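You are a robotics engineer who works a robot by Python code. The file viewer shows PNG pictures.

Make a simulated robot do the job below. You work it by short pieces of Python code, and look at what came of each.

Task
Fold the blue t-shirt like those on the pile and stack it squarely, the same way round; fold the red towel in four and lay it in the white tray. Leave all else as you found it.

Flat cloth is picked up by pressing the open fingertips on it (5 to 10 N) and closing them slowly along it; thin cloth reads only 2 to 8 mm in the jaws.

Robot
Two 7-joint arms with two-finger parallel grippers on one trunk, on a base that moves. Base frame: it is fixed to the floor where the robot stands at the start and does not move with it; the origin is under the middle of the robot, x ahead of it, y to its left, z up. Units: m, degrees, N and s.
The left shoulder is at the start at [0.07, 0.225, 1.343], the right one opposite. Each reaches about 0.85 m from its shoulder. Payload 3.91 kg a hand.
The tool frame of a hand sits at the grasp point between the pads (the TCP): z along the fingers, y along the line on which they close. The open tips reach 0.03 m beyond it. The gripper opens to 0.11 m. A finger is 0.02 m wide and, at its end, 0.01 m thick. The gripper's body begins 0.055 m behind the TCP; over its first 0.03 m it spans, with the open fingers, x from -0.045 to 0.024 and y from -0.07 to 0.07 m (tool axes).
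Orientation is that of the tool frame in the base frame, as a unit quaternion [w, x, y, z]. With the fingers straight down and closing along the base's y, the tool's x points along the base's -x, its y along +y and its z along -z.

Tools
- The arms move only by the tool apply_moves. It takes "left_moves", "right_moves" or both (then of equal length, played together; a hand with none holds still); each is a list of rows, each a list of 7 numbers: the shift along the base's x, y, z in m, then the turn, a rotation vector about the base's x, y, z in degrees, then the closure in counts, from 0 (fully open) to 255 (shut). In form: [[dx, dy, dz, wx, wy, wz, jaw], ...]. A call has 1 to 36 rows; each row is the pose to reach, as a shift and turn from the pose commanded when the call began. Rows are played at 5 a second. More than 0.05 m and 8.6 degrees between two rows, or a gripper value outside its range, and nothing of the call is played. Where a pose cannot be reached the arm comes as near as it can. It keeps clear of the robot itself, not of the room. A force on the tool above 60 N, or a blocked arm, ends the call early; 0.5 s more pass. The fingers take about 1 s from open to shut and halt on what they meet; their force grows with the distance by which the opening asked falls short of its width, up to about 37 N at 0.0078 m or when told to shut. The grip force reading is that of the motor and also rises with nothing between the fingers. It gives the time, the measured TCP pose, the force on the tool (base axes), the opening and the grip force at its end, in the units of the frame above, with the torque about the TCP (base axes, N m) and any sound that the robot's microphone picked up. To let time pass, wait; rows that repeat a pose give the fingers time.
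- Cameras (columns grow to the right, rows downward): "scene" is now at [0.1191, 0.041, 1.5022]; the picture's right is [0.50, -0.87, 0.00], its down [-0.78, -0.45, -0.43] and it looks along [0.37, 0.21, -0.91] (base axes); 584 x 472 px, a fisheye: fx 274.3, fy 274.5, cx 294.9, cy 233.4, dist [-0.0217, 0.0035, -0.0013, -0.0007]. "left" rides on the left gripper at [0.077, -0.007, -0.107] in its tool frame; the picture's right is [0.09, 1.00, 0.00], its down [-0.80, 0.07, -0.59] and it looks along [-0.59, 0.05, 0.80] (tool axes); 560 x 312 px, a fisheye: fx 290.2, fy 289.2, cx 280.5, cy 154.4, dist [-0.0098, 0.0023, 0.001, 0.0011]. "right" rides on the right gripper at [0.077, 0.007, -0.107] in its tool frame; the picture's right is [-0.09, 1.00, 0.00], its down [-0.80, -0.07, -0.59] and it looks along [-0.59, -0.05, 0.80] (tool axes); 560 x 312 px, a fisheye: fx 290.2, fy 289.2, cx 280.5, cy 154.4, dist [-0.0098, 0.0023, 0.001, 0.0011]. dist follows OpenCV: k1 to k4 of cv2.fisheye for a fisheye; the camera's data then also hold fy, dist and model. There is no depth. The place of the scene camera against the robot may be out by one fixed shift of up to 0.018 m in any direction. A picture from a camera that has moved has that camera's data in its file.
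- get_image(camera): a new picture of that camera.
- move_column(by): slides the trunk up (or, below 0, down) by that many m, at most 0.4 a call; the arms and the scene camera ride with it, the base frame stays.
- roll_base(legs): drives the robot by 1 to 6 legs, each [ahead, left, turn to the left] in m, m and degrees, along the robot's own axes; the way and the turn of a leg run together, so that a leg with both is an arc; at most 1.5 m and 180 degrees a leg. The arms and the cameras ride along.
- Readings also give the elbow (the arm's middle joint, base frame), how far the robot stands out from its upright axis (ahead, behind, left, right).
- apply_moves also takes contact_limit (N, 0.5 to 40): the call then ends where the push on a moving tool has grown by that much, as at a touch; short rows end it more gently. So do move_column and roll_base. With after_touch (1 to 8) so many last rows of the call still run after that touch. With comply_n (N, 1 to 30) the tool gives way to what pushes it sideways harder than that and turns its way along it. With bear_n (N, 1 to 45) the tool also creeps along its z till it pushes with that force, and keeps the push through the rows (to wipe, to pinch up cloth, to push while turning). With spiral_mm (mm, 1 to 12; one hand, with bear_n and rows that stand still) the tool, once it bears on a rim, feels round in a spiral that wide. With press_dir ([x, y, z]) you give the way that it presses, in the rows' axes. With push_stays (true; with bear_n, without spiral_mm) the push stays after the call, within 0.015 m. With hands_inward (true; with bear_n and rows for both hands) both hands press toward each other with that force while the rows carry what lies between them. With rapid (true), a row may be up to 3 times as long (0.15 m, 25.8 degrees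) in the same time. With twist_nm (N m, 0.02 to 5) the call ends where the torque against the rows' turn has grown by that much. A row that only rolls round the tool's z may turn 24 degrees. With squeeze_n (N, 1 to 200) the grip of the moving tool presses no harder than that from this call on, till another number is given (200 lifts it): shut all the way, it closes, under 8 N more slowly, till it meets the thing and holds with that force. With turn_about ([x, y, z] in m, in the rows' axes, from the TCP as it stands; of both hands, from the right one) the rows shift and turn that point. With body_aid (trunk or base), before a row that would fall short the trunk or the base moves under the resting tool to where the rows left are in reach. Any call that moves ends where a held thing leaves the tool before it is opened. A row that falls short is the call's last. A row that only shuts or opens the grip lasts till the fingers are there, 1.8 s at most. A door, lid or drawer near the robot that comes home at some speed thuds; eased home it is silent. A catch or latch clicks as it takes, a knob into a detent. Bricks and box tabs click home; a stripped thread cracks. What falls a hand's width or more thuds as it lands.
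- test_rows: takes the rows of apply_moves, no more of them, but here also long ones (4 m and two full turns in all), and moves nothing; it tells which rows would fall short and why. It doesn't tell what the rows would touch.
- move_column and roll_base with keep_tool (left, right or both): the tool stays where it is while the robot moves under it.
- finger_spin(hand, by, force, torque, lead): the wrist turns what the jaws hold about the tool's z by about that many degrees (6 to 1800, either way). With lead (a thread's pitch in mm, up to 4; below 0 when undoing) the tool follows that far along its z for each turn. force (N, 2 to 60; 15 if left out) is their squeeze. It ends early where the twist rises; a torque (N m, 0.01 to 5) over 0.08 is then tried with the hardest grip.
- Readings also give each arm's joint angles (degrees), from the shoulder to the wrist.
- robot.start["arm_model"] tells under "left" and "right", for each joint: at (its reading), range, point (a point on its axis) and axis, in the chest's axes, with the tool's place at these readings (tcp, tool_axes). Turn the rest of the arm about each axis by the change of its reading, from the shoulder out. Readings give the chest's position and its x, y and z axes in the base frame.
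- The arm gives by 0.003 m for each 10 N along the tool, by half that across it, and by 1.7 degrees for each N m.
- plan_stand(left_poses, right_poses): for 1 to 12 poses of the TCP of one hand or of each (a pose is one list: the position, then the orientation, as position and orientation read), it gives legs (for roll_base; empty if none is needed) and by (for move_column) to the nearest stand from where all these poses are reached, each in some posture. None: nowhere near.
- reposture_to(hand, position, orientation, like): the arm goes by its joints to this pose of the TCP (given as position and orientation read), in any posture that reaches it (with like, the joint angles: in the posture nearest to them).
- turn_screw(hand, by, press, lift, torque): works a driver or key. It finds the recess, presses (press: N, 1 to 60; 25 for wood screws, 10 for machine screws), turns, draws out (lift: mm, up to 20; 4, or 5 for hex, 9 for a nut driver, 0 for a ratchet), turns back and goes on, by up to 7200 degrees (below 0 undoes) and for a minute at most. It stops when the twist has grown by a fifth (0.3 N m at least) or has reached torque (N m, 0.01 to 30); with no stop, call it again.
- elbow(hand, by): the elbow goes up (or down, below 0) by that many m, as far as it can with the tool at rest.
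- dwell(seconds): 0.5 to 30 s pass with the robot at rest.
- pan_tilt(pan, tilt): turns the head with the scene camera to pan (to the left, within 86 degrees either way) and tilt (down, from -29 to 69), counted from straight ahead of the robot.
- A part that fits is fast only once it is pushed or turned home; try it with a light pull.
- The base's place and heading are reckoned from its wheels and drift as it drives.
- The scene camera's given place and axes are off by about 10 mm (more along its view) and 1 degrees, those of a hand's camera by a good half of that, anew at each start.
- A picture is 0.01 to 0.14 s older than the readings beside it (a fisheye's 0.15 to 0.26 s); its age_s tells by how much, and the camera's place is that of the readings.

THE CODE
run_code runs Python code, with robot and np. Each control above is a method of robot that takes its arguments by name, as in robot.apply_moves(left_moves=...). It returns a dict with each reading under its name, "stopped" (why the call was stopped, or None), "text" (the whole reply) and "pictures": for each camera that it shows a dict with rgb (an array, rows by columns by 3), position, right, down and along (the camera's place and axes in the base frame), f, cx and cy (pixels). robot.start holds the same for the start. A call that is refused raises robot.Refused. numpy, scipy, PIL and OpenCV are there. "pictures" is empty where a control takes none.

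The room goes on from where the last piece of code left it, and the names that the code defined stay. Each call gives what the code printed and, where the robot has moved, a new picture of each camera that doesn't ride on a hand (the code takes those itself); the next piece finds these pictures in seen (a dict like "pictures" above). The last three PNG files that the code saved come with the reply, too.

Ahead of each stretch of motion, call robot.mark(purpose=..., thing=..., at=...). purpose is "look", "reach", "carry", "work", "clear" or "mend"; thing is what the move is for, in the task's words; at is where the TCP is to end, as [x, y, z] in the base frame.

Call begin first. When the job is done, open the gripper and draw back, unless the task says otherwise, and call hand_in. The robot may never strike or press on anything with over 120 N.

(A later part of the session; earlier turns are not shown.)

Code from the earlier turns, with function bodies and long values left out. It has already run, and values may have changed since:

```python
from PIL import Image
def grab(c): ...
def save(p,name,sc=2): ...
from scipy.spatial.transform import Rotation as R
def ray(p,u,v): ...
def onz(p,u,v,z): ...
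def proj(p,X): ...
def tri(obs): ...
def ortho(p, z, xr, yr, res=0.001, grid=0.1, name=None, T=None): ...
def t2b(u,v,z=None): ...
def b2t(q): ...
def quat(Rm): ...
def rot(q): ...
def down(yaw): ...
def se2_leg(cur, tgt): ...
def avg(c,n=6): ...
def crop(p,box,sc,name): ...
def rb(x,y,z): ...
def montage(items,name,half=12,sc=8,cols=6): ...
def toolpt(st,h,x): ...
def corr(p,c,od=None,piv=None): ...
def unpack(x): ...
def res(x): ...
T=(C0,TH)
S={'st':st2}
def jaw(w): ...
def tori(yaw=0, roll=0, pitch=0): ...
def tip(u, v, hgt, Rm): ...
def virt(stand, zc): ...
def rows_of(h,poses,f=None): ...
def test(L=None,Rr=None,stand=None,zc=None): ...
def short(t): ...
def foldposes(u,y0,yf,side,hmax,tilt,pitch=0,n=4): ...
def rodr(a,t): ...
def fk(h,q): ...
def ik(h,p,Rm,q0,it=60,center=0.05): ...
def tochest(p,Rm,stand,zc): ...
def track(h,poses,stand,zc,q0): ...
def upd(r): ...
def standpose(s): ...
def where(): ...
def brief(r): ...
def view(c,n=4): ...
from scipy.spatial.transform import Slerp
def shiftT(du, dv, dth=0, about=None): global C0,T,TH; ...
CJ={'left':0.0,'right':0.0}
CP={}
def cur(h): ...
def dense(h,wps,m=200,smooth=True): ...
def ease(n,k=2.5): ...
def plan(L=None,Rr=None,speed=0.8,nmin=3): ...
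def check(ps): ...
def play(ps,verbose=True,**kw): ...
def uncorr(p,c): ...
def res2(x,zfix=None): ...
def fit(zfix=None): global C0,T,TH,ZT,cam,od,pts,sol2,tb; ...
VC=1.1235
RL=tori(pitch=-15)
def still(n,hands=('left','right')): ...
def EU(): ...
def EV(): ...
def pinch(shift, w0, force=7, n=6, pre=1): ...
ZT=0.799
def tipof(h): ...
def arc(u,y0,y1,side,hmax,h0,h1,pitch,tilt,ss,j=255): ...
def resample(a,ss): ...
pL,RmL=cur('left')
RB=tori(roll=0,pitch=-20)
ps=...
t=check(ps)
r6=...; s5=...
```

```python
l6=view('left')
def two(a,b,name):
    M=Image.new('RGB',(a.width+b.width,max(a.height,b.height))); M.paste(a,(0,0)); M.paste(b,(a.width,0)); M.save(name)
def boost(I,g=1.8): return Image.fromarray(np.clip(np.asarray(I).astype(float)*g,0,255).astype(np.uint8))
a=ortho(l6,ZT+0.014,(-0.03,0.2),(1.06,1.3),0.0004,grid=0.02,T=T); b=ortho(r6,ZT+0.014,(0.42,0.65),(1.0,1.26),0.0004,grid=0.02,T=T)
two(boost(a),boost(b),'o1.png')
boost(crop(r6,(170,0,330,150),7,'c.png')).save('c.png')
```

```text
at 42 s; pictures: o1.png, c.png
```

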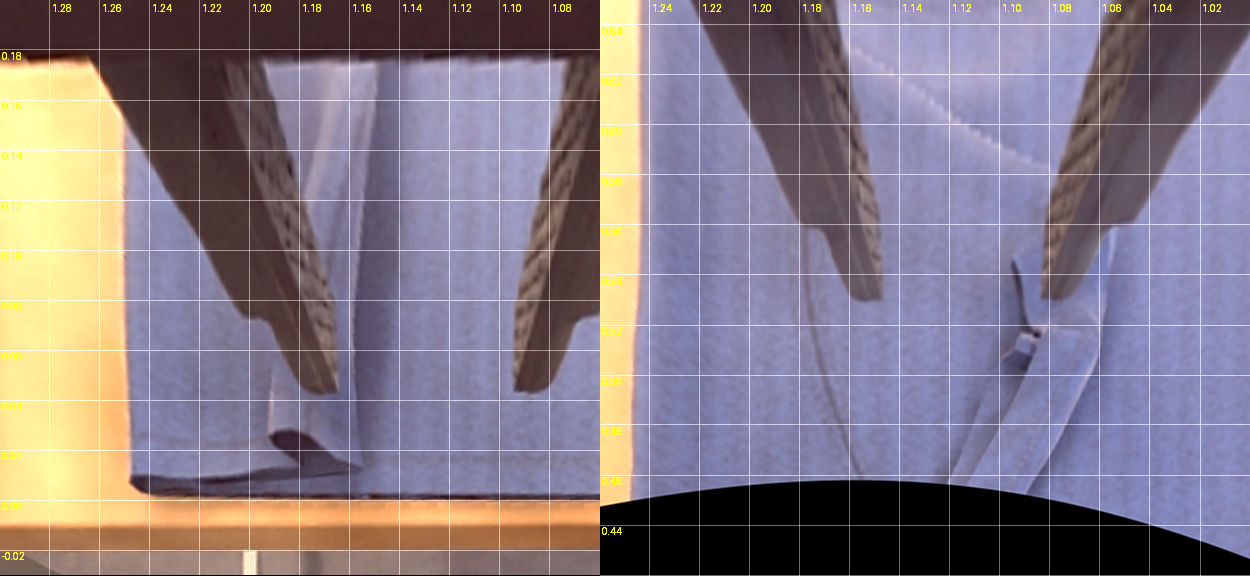

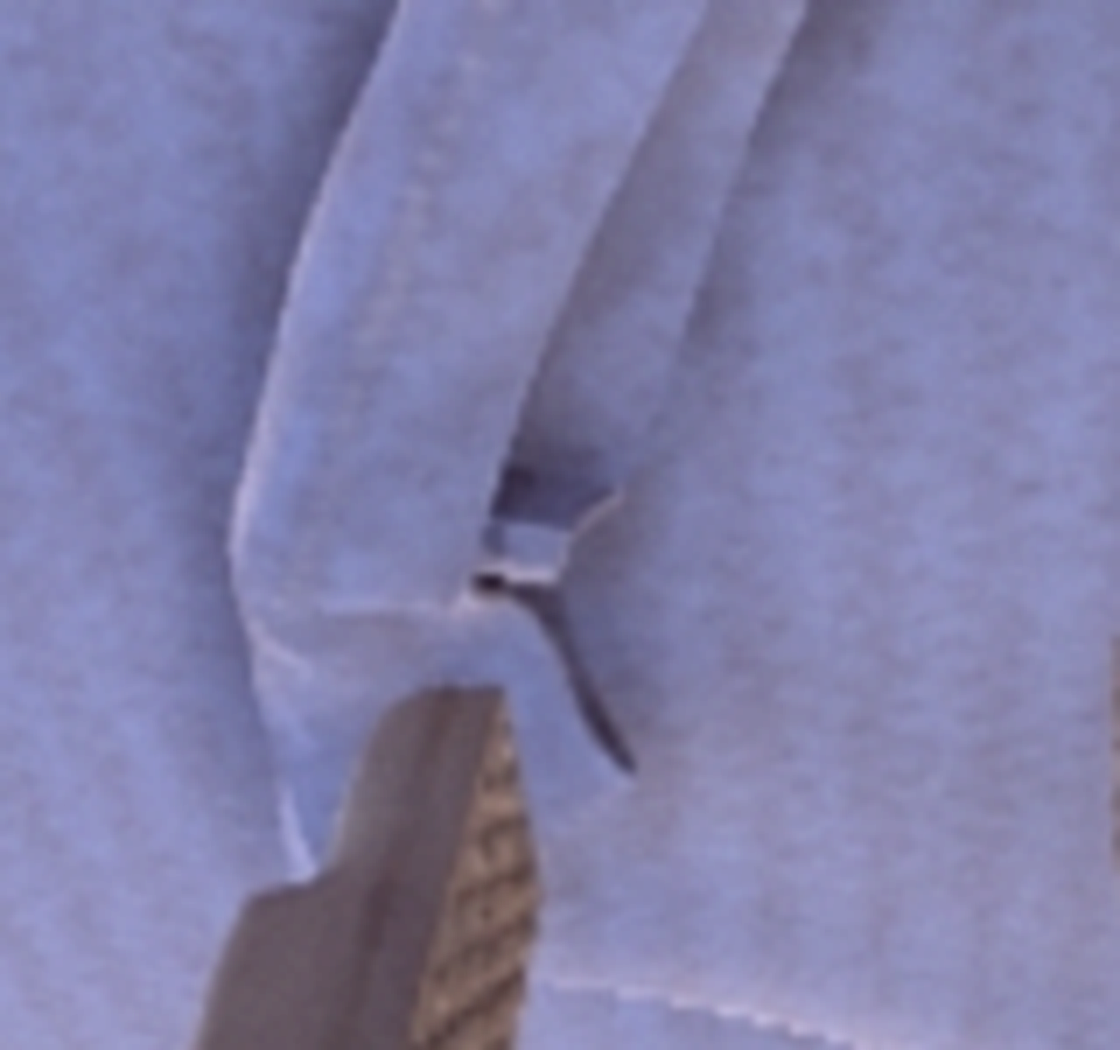

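```python
standB=(-0.125,1.155,-62)
W0=0.036
RH=tori(pitch=-15); RS=tori(pitch=-20)
gH=(0.04,0.876+0.004+W0/2); gS=(0.539,0.752+0.004+W0/2)
aH=dict(u=gH[0],y0=0.21,y1=0.088,side=-1,hmax=0.05,h0=0.006,h1=0.016,pitch=-15,tilt=10)
aS=dict(u=gS[0],y0=0.334,y1=-0.022,side=-1,hmax=0.14,h0=0.007,h1=0.024,pitch=-20,tilt=30)
ss=np.linspace(0,1,7)
f=virt(standB,1.343)
preL=f(tip(*gS,0.09,RS),RS); preR=f(tip(*gH,0.09,RH),RH)
print('pre',np.round(b2t(preL[0]),3),np.round(b2t(preR[0]),3))
mid=lambda h,pre,off:( (cur(h)[0]+pre[0])/2+off, Slerp([0,1],R.concatenate([cur(h)[1],pre[1]]))(0.5), jaw(W0))
wl=[mid('left',preL,np.array([0,0,0.02])),(*preL,jaw(W0))]; wr=[mid('right',preR,np.array([0,0,0.04])),(*preR,jaw(W0))]
for tl in (10,20,30):
    aH['tilt']=tl
    L=wl+[(*f(p,Rm),j) for p,Rm,j in [(tip(*gS,0.006,RS),RS,200)]+arc(ss=ss,**aS)]
    Rr=wr+[(*f(p,Rm),j) for p,Rm,j in [(tip(*gH,0.006,RH),RH,200)]+arc(ss=ss,**aH)]
    print(tl,short(test(L,Rr)))
```

```text
pre [-0.176  1.835] [0.002 1.355]
10 every row is in reach
20 every row is in reach
30 every row is in reach
at 42 s; pictures: scene
```

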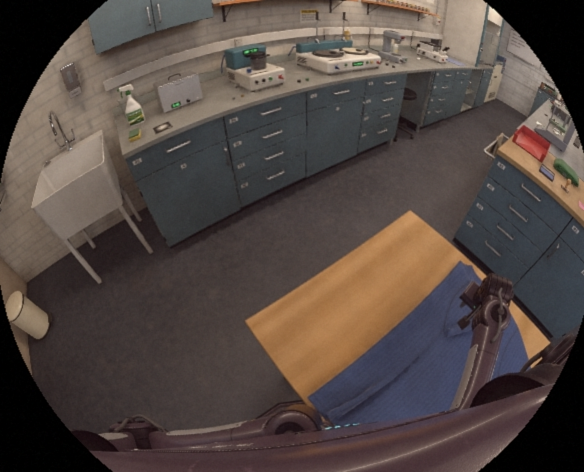

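```python
robot.mark(purpose="reach",thing="blue t-shirt's right sleeve and hem",at=[float(x) for x in tip(*gS,0.006,RS)])
ps=plan(L=wl,Rr=wr,speed=0.9)
t=check(ps); print(len(ps['left']),short(t))
if t.startswith('every'):
    r=play(ps)
    if r['stopped'] is None:
        leg=se2_leg(S['st']['robot x, y, heading'],standpose(standB)); print(leg)
        r=upd(robot.roll_base(legs=[leg])); CP.clear(); brief(r)
        s7=view('scene'); l7=view('left'); r7=view('right')
        ortho(s7,ZT+0.004,(-0.05,0.78),(0.3,1.35),0.001,grid=0.05,name='o1.png',T=T)
        a=ortho(r7,ZT+0.003,(-0.04,0.2),(0.75,1.3),0.0007,grid=0.02,T=T); b=ortho(l7,ZT+0.003,(0.45,0.75),(0.62,0.95),0.0007,grid=0.02,T=T)
        two(a,b,'o2.png')
```

```text
19 every row is in reach
t 48.7 stopped None base [-0.122  1.08  62.362]
  left tip uvh [-0.1814  1.8425  0.0869] F [1.1, -0.1, 0.4] open 0.036 grip 0.0 q [37.3, 21.0, -10.0, 52.7, -25.9, -77.0, 85.0]
  right tip uvh [-0.0029  1.3595  0.0868] F [-1.1, -0.1, -0.2] open 0.0364 grip 0.1 q [-14.6, -1.1, -24.8, 114.4, -68.4, -88.0, 29.9]
   ["left joints allow a turn about the tool's z of: [360.0, -270.0]", "right joints allow a turn about the tool's z of: [260.0, -210.0]"]
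[-0.0037519051069494235, 0.09158450933193717, -124.36164815842318]
t 54.2 stopped None base [ -0.129   1.152 -61.438]
  left tip uvh [0.5395 0.7781 0.087 ] F [0.3, -0.4, 0.3] open 0.036 grip 0.0 q [37.2, 21.0, -9.9, 52.9, -26.0, -77.1, 85.0]
  right tip uvh [0.0391 0.8977 0.0864] F [0.7, 0.1, 0.3] open 0.0364 grip 0.1 q [-14.5, -1.0, -24.8, 114.2, -68.3, -88.0, 29.8]
at 54 s; pictures: scene, o1.png, o2.png
```

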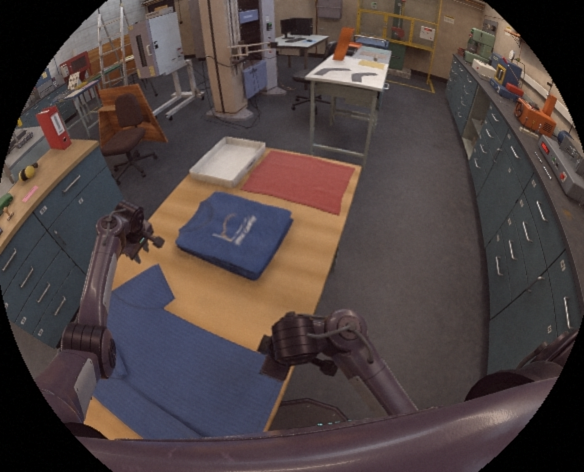

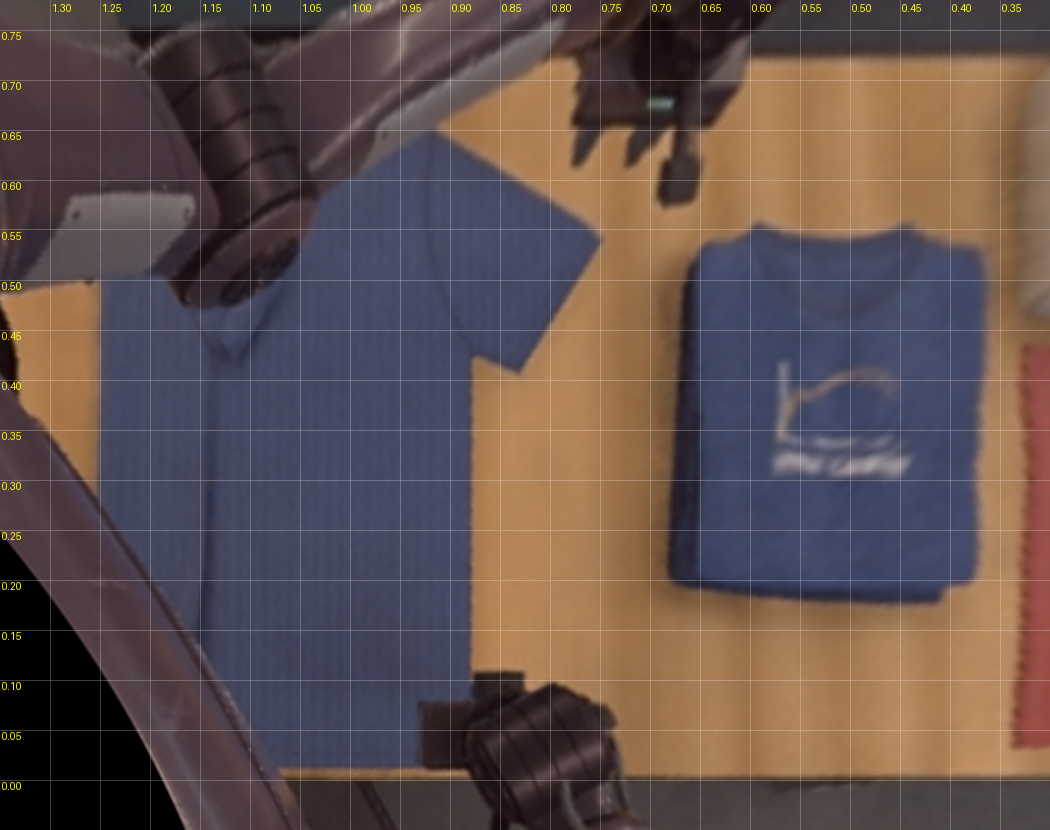

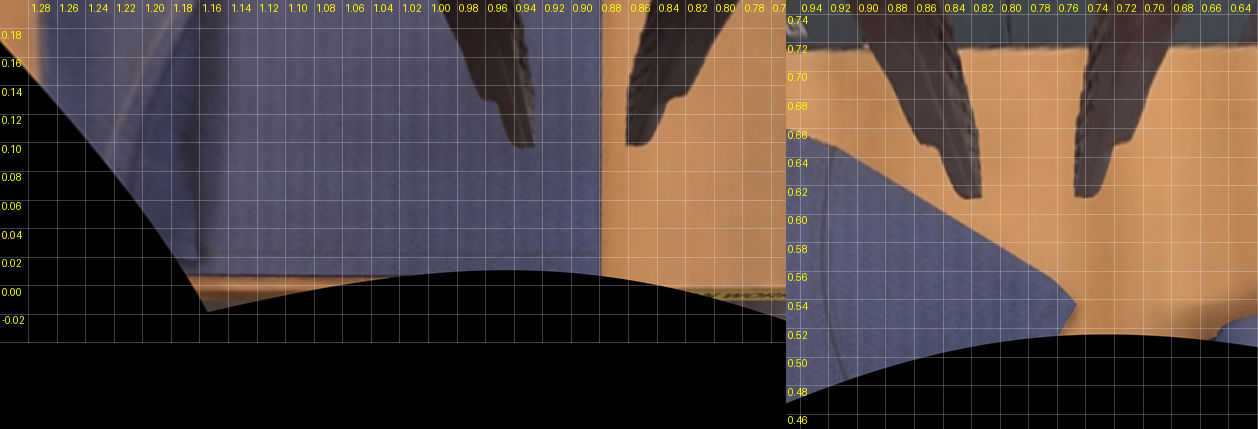

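```python
gH=(0.04,0.900); gS=(0.535,0.775)
ps=plan(L=[(tip(*gS,0.03,RS),RS,CJ['left']),(tip(*gS,0.009,RS),RS,CJ['left'])],Rr=[(tip(*gH,0.03,RH),RH,CJ['right']),(tip(*gH,0.008,RH),RH,CJ['right'])],speed=0.5)
t=check(ps); print(short(t))
r=play(ps)
r=play(still(4),bear_n=7,press_dir=[0,0,-1])
save(view('left',1),'left.png'); save(view('right',1),'right.png')
```

```text
every row is in reach
t 56.5 stopped None base [ -0.129   1.152 -61.438]
  left tip uvh [0.5342 0.7746 0.0094] F [-0.4, -1.1, 0.6] open 0.036 grip 0.2 q [41.1, 18.3, -18.5, 35.3, -16.7, -63.2, 81.9]
  right tip uvh [0.0396 0.8996 0.0079] F [-0.2, 0.5, 0.4] open 0.0364 grip 0.1 q [-0.3, 19.1, -46.6, 103.8, -46.1, -67.9, 34.2]
   ["left joints allow a turn about the tool's z of: [300.0, -170.0]", "right joints allow a turn about the tool's z of: [190.0, -300.0]"]
t 57.8 stopped None base [ -0.129   1.152 -61.438]
  left tip uvh [0.5344 0.7746 0.0064] F [-0.5, 0.2, 7.9] open 0.036 grip 0.0 q [41.8, 18.0, -19.0, 33.4, -15.9, -61.9, 81.4]
  right tip uvh [0.0394 0.8998 0.0051] F [-0.1, -0.9, 8.1] open 0.0362 grip 0.1 q [0.0, 19.3, -47.0, 103.2, -45.0, -67.2, 34.0]
   ["left joints allow a turn about the tool's z of: [290.0, -170.0]", "right joints allow a turn about the tool's z of: [180.0, -300.0]"]
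at 58 s; pictures: scene, left.png, right.png
```

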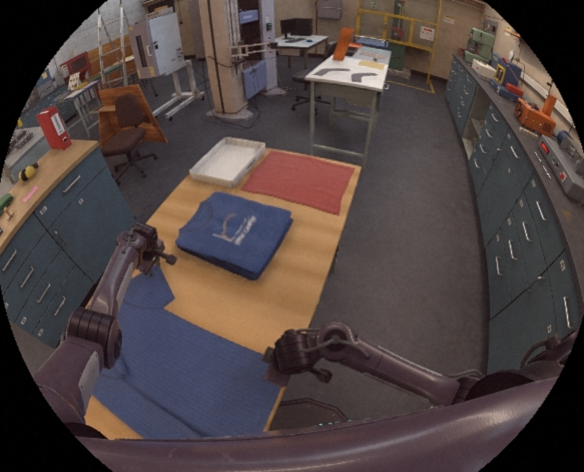

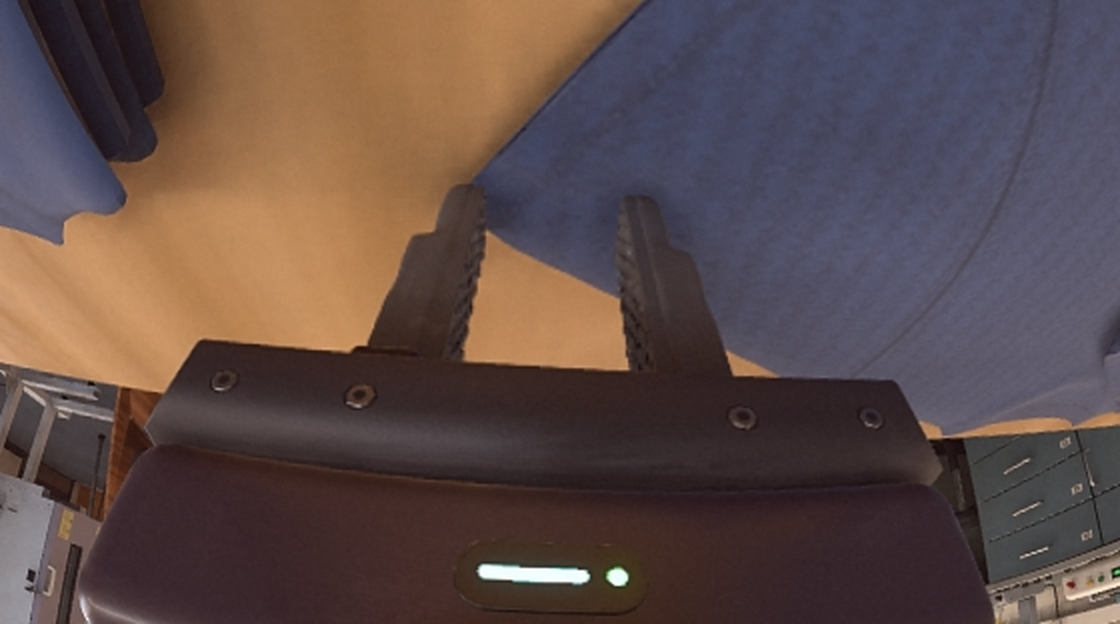

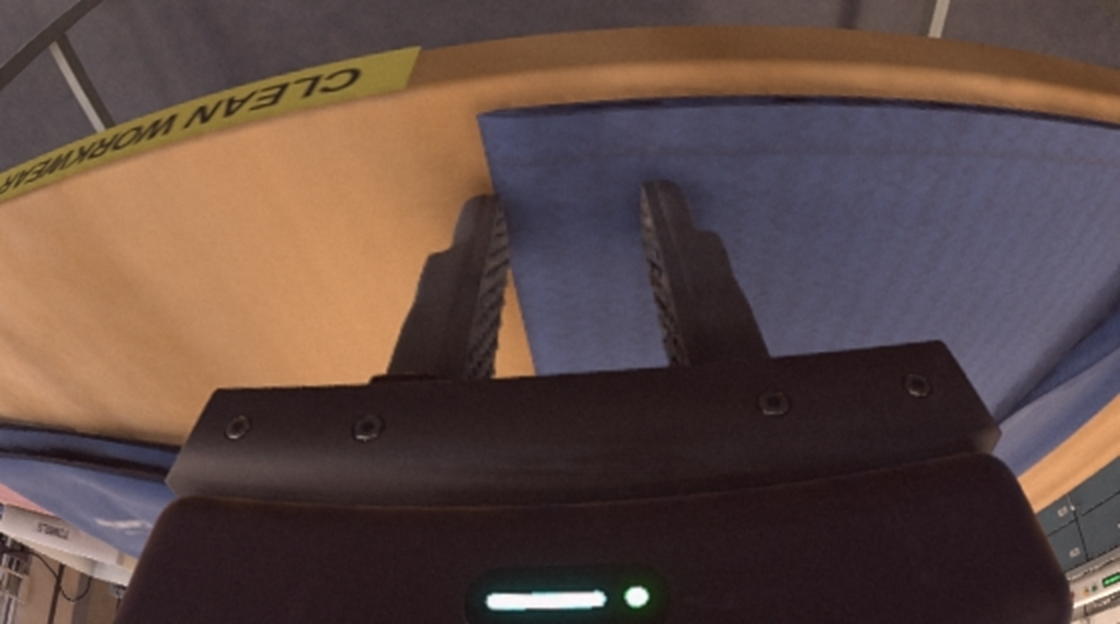

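```python
robot.mark(purpose="work",thing="blue t-shirt: fold the right side in",at=[float(x) for x in tip(0.535,1.145,0.02,RS)])
r=pinch({'left':EV(),'right':EV()},0.036,n=5)
save(view('left',1),'left.png'); save(view('right',1),'right.png')
```

```text
t 59.7 stopped None base [ -0.129   1.152 -61.438]
  left tip uvh [0.5338 0.7874 0.0063] F [0.6, -3.1, 7.0] open 0.0019 grip 36.7 q [37.6, 19.9, -17.2, 39.8, -17.7, -63.5, 82.4]
  right tip uvh [0.0397 0.9139 0.0057] F [0.9, -0.5, 5.7] open 0.002 grip 37.2 q [0.2, 20.7, -50.9, 104.6, -40.9, -67.3, 34.0]
   ["left joints allow a turn about the tool's z of: [360.0, -270.0]", "right joints allow a turn about the tool's z of: [180.0, -300.0]"]
at 60 s; pictures: scene, left.png, right.png
```

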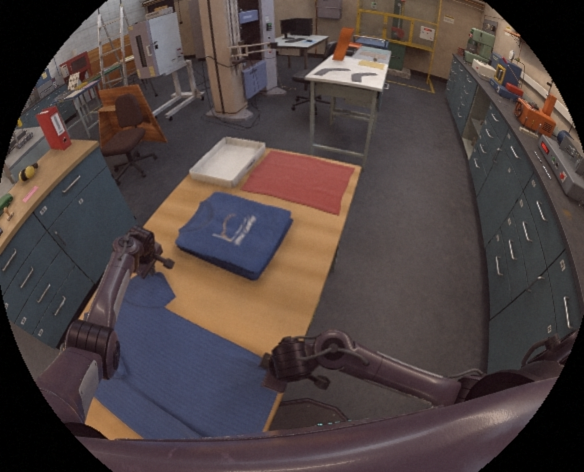

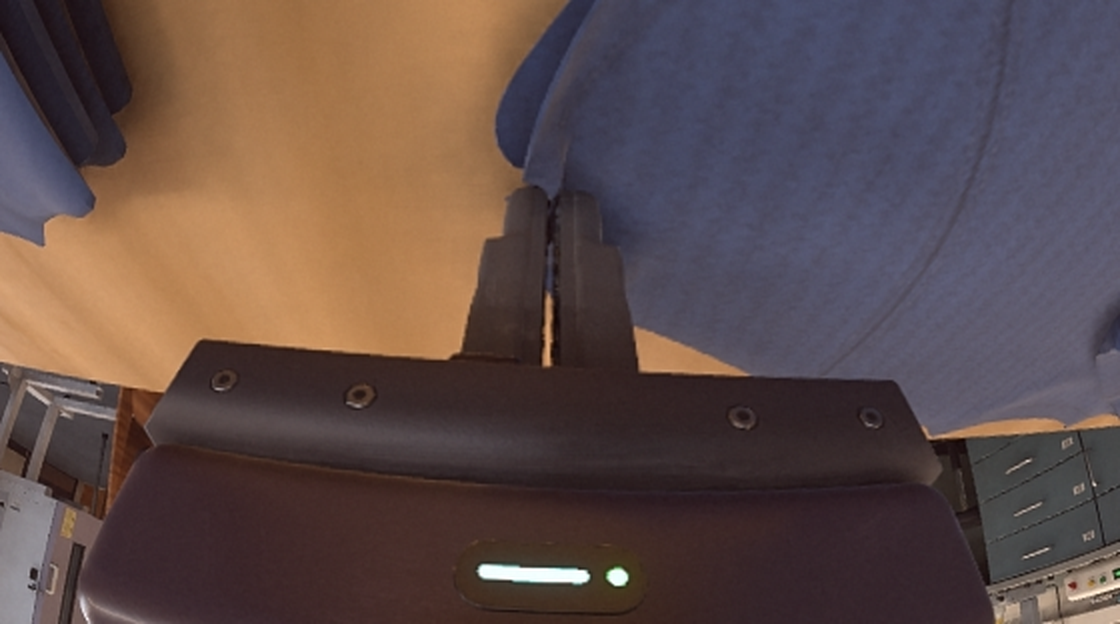

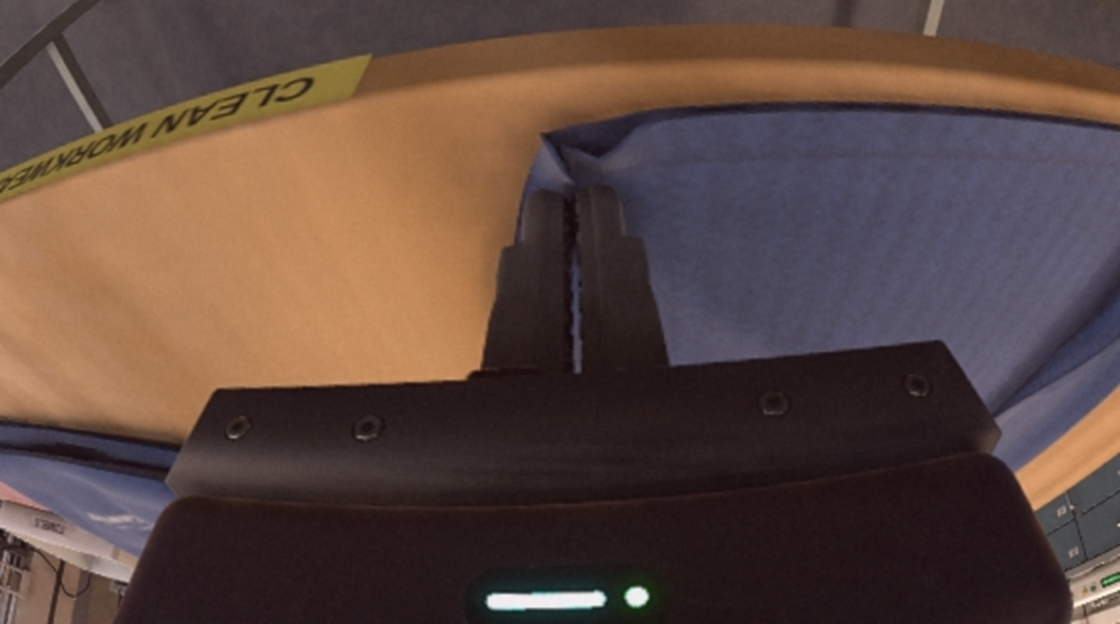

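```python
aH=dict(u=0.0397,y0=VC-0.9139,y1=VC-1.030,side=-1,hmax=0.048,h0=0.006,h1=0.015,pitch=-15,tilt=30)
aS=dict(u=0.5338,y0=VC-0.7874,y1=VC-1.140,side=-1,hmax=0.135,h0=0.007,h1=0.026,pitch=-20,tilt=33)
ss=np.linspace(0,1,11)
print(short(check({'left':arc(ss=ss[1:],**aS),'right':arc(ss=ss[1:],**aH)})))
e=ease(9)
r=play({'left':resample(aS,0.5*e),'right':resample(aH,0.5*e)})
save(view('left',1),'left.png'); save(view('right',1),'right.png'); crop(view('scene'),(40,180,360,440),4,'s.png')
```

```text
every row is in reach
t 62.8 stopped None base [ -0.129   1.152 -61.438]
  left tip uvh [0.5346 0.9661 0.147 ] F [1.1, -0.4, -0.4] open 0.0019 grip 37.2 q [10.7, 5.3, 48.0, 98.5, -64.1, -82.0, 75.0]
  right tip uvh [0.0398 0.9729 0.0554] F [-0.3, -1.5, 0.3] open 0.002 grip 36.9 q [20.8, 22.0, -88.5, 113.6, -20.1, -86.0, 50.1]
   ["left joints allow a turn about the tool's z of: [320.0, -310.0]", "right joints allow a turn about the tool's z of: [210.0, -270.0]"]
at 64 s; pictures: scene, left.png, right.png, s.png
```

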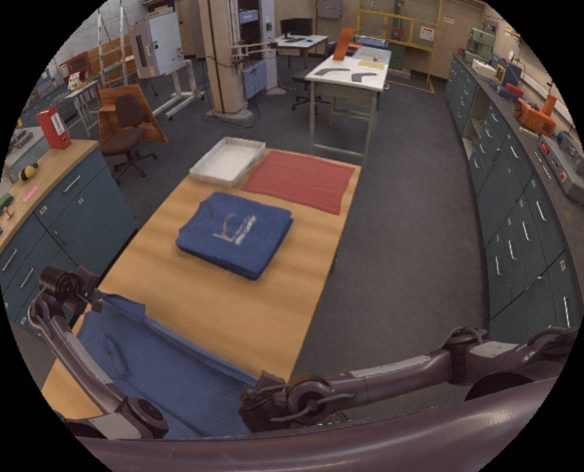

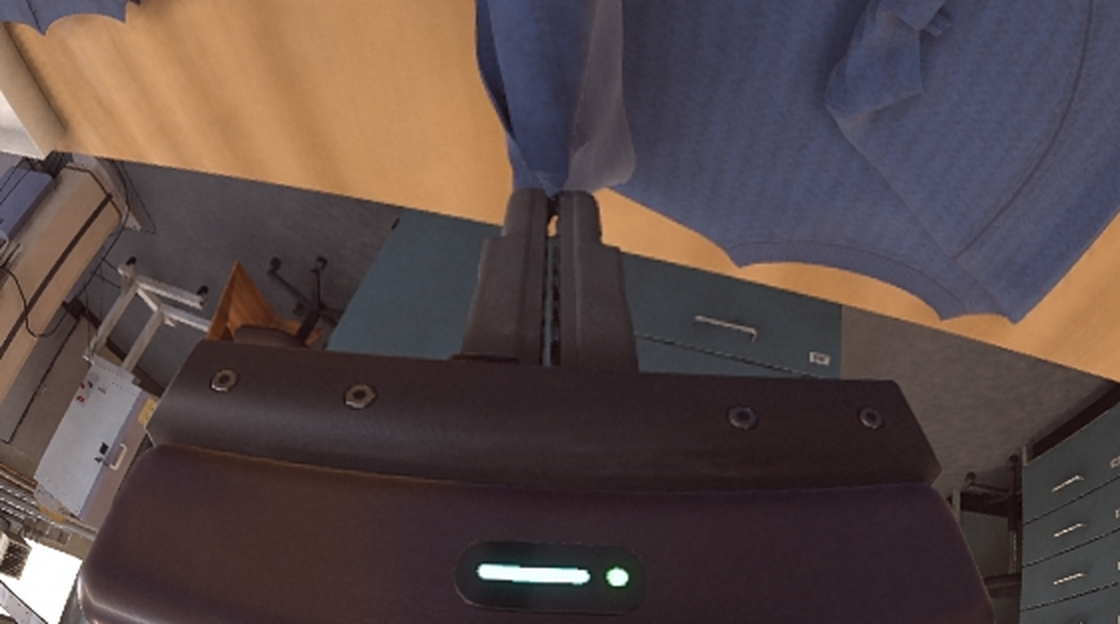

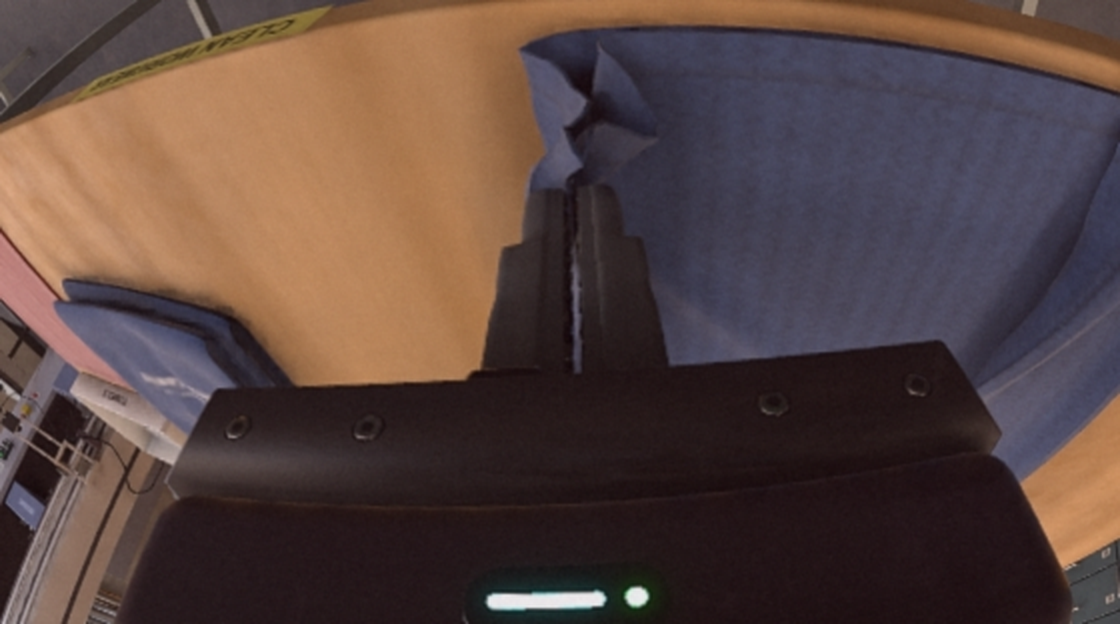

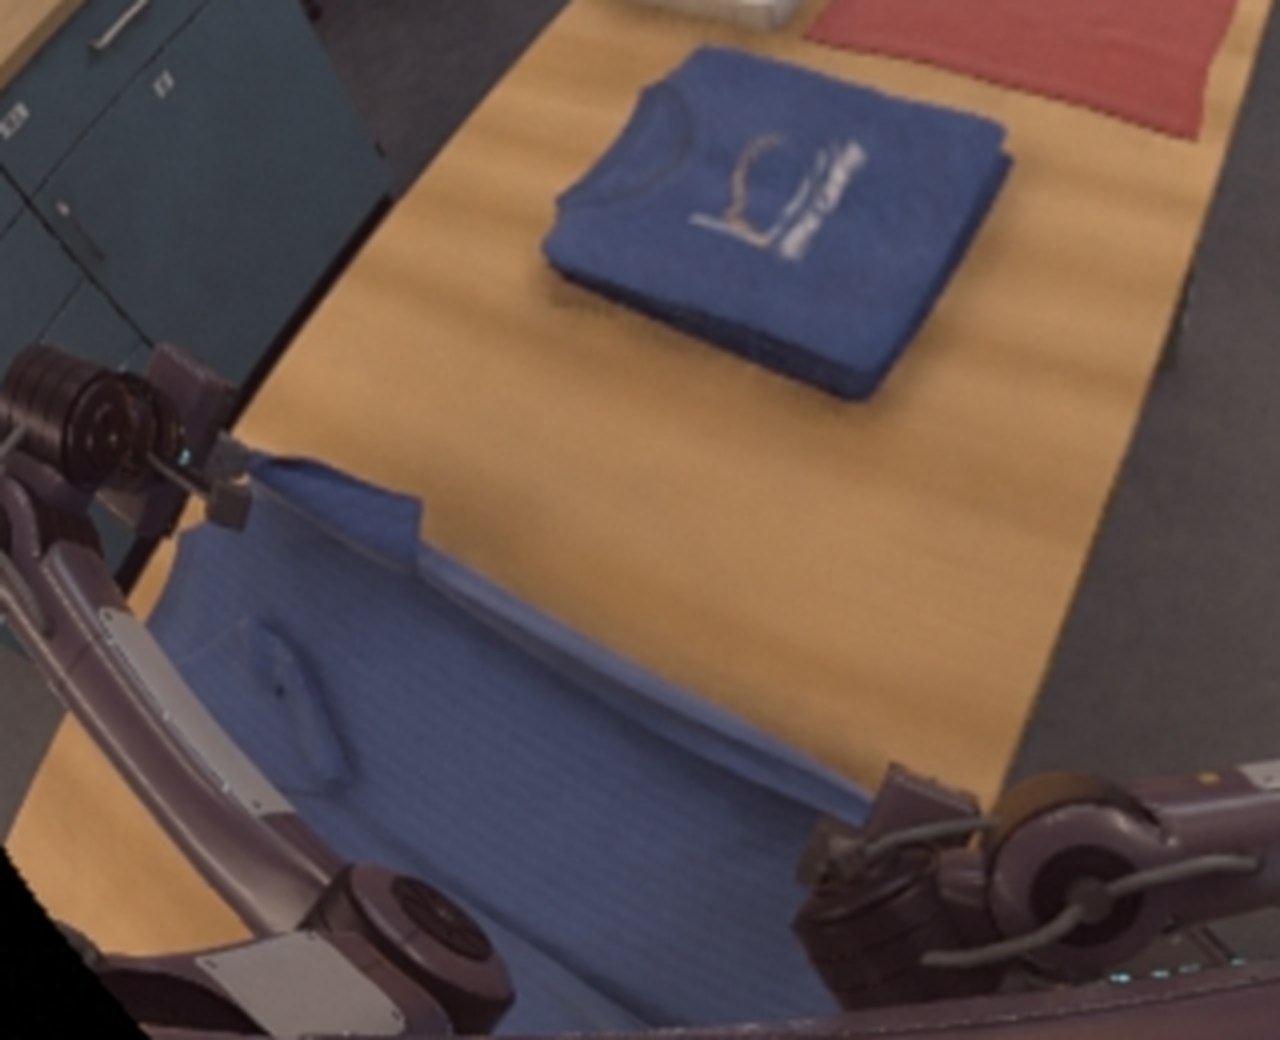

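```python
e=ease(10)
r=play({'left':resample(aS,0.5+0.5*e),'right':resample(aH,0.5+0.5*e)})
l8=view('left'); r8=view('right'); save(l8,'left.png'); save(r8,'right.png'); s5=view('scene'); ortho(s5,ZT+0.005,(-0.05,0.78),(0.7,1.35),0.0008,grid=0.05,name='o1.png',T=T)
```

```text
t 69.1 stopped None base [ -0.129   1.152 -61.438]
  left tip uvh [0.5346 1.1427 0.0208] F [0.9, -0.1, 1.6] open 0.0019 grip 36.8 q [25.2, 3.4, 109.5, 77.9, -67.5, -78.3, 13.0]
  right tip uvh [0.0396 1.0307 0.0123] F [-0.2, -0.8, 1.4] open 0.002 grip 36.8 q [30.8, 2.2, -116.1, 95.9, -12.9, -97.5, 70.9]
   ["left joints allow a turn about the tool's z of: [290.0, -340.0]", "right joints allow a turn about the tool's z of: [160.0, -60.0]"]
at 70 s; pictures: scene, left.png, right.png, o1.png
```

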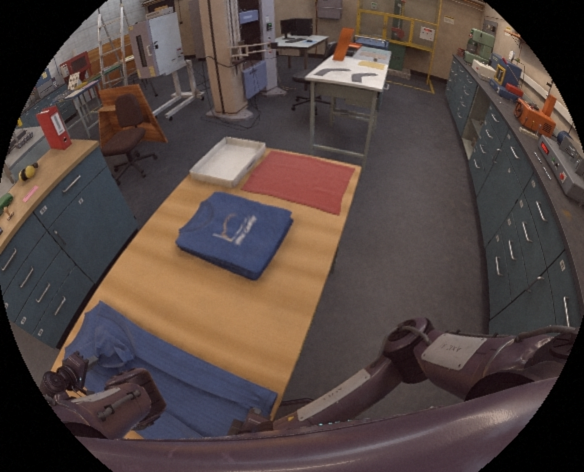

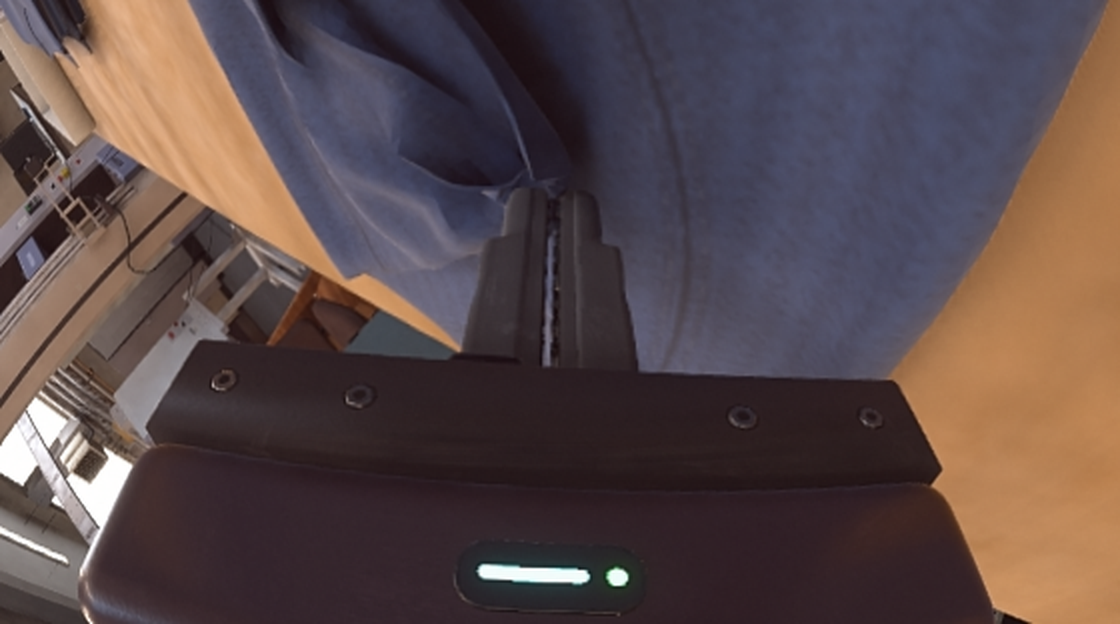

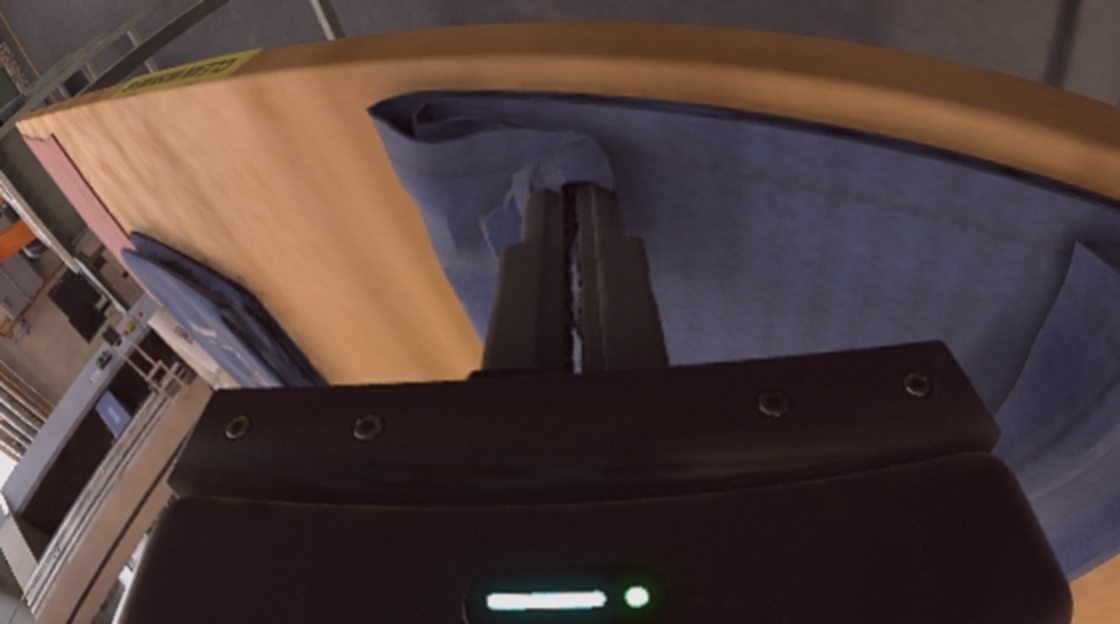

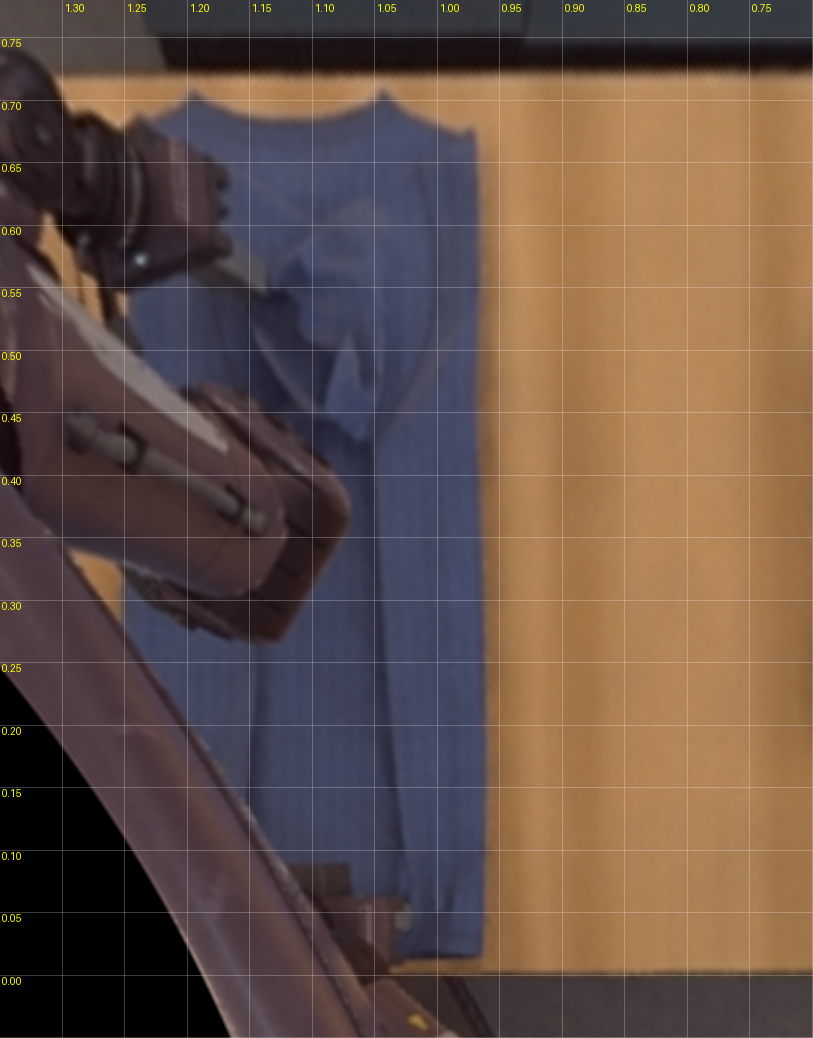

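```python
pL,RmL=cur('left'); pR,RmR=cur('right')
ps={'left':[(pL+EV()*0.036*s+np.array([0,0,0.008*np.sin(np.pi*s)]),RmL,255) for s in ease(6)],'right':[(pR+EV()*0.031*s+np.array([0,0,0.004*np.sin(np.pi*s)]),RmR,255) for s in ease(6)]}
t=check(ps); print(short(t))
if t.startswith('every'):
    r=play(ps)
    l8=view('left'); r8=view('right'); save(l8,'left.png'); save(r8,'right.png'); s5=view('scene'); ortho(s5,ZT+0.005,(-0.05,0.78),(0.7,1.35),0.0008,grid=0.05,name='o1.png',T=T)
```

```text
every row is in reach
t 71.1 stopped None base [ -0.129   1.152 -61.438]
  left tip uvh [0.5347 1.1782 0.0211] F [1.0, -1.8, 0.8] open 0.0019 grip 36.7 q [27.3, 7.9, 117.1, 75.7, -69.0, -83.8, 7.6]
  right tip uvh [0.0398 1.062  0.012 ] F [-1.2, -0.7, -0.6] open 0.002 grip 36.7 q [28.2, -1.7, -118.1, 93.0, -12.1, -99.3, 72.1]
   ["left joints allow a turn about the tool's z of: [280.0, -340.0]", "right joints allow a turn about the tool's z of: [140.0, -60.0]"]
at 71 s; pictures: scene, left.png, right.png, o1.png
```

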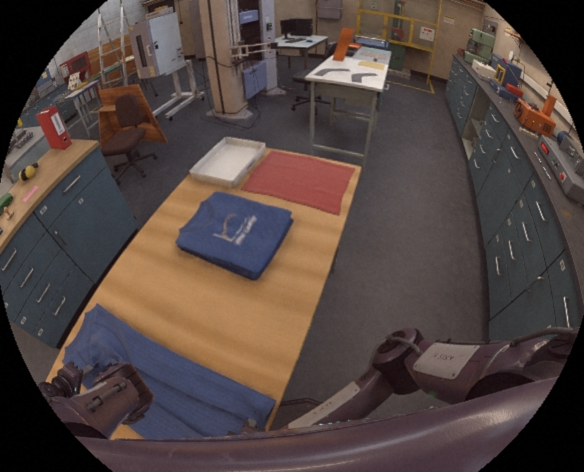

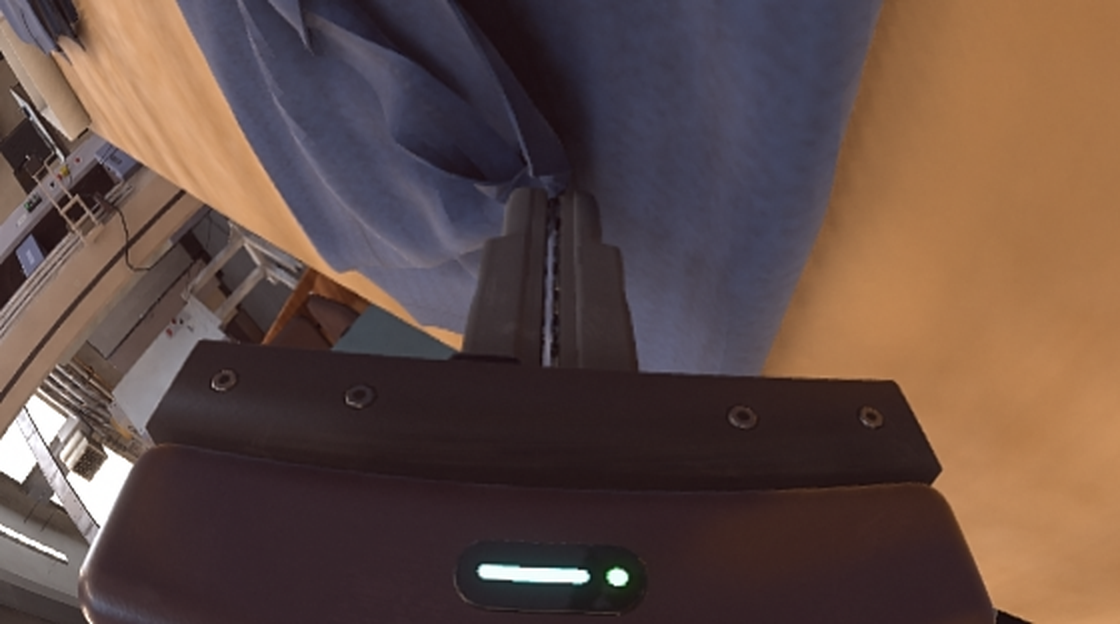

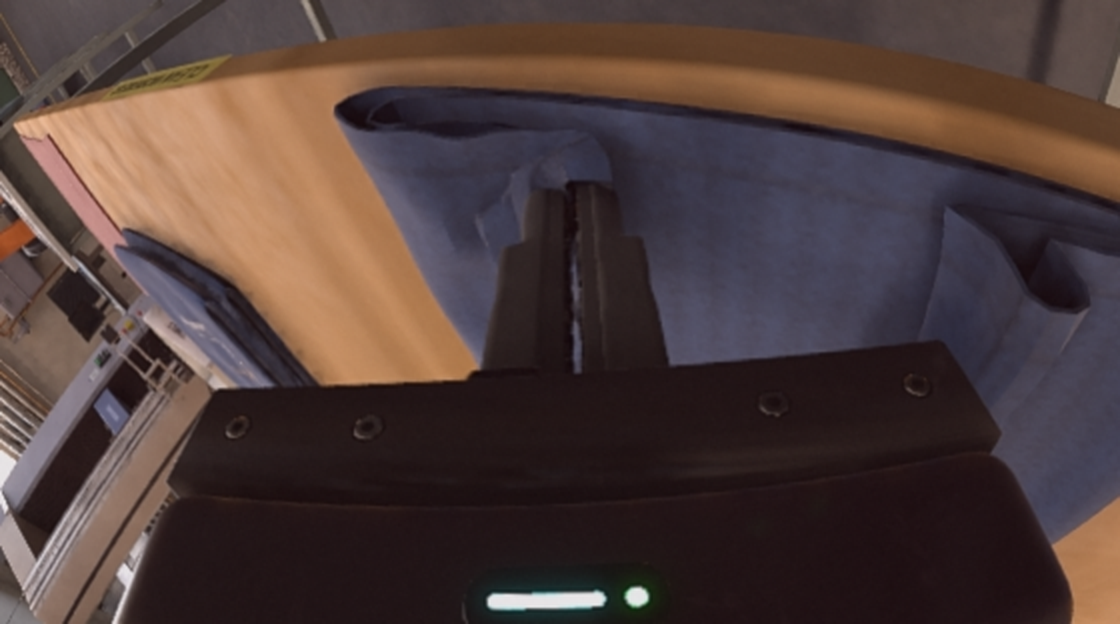

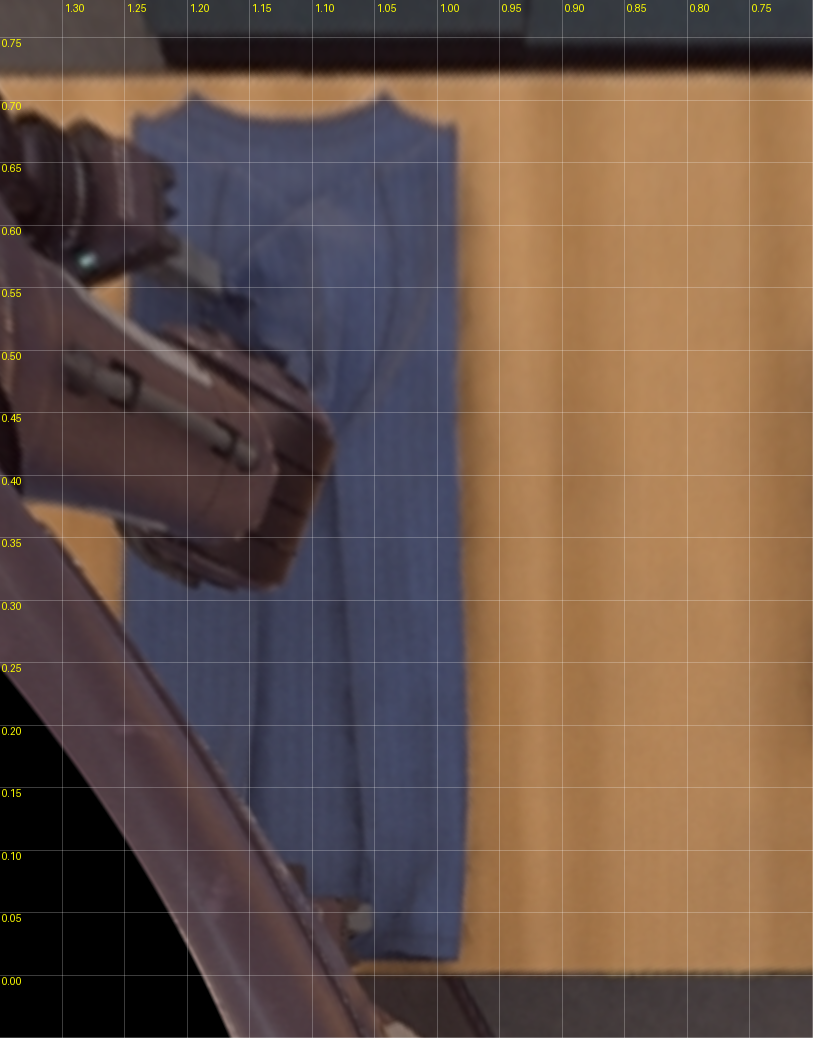

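```python
robot.mark(purpose="clear",thing="blue t-shirt's right flap",at=[float(x) for x in cur('left')[0]+np.array([0,0,0.09])])
ps={}
for h in('left','right'):
    p,Rm=cur(h); zt=Rm.apply([0,0,1])
    seq=[(0,0.002,0.018,1),(0,0.005,0.034,1),(0.0,0.008,0.04,1),(0.012,0.011,0.04,1),(0.028,0.018,0.04,.9),(0.04,0.035,0.04,.7),(0.04,0.055,0.04,.5),(0.035,0.07,0.04,.3)]
    a=aS if h=='left' else aH; t0_=tipof(h); out=[]
    for d,dz,w,k in seq:
        Rk=tori(roll=-a['tilt']*k,pitch=a['pitch'])
        out.append((p+Rm.apply([0,0,0.03])-zt*d+np.array([0,0,dz])-Rk.apply([0,0,0.03]),Rk,jaw(w)))
    ps[h]=out
t=check(ps); print(short(t))
if t.startswith('every'):
    r=play(ps)
    l8=view('left'); r8=view('right'); save(l8,'left.png'); save(r8,'right.png'); s5=view('scene'); ortho(s5,ZT+0.005,(-0.05,0.78),(0.7,1.35),0.0008,grid=0.05,name='o1.png',T=T)
```

```text
every row is in reach
t 74.2 stopped None base [ -0.129   1.152 -61.438]
  left tip uvh [0.5233 1.1977 0.1186] F [-0.1, 0.9, 0.4] open 0.0398 grip 0.2 q [17.6, -6.2, 90.0, 108.3, -50.9, -89.0, 18.9]
  right tip uvh [0.0316 1.0798 0.1113] F [-0.6, -0.8, 0.3] open 0.0398 grip 0.1 q [14.9, 13.6, -94.8, 119.4, -13.8, -98.0, 48.8]
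   ["left joints allow a turn about the tool's z of: [210.0, -250.0]", "right joints allow a turn about the tool's z of: [140.0, -20.0]"]
at 74 s; pictures: scene, left.png, right.png, o1.png
```

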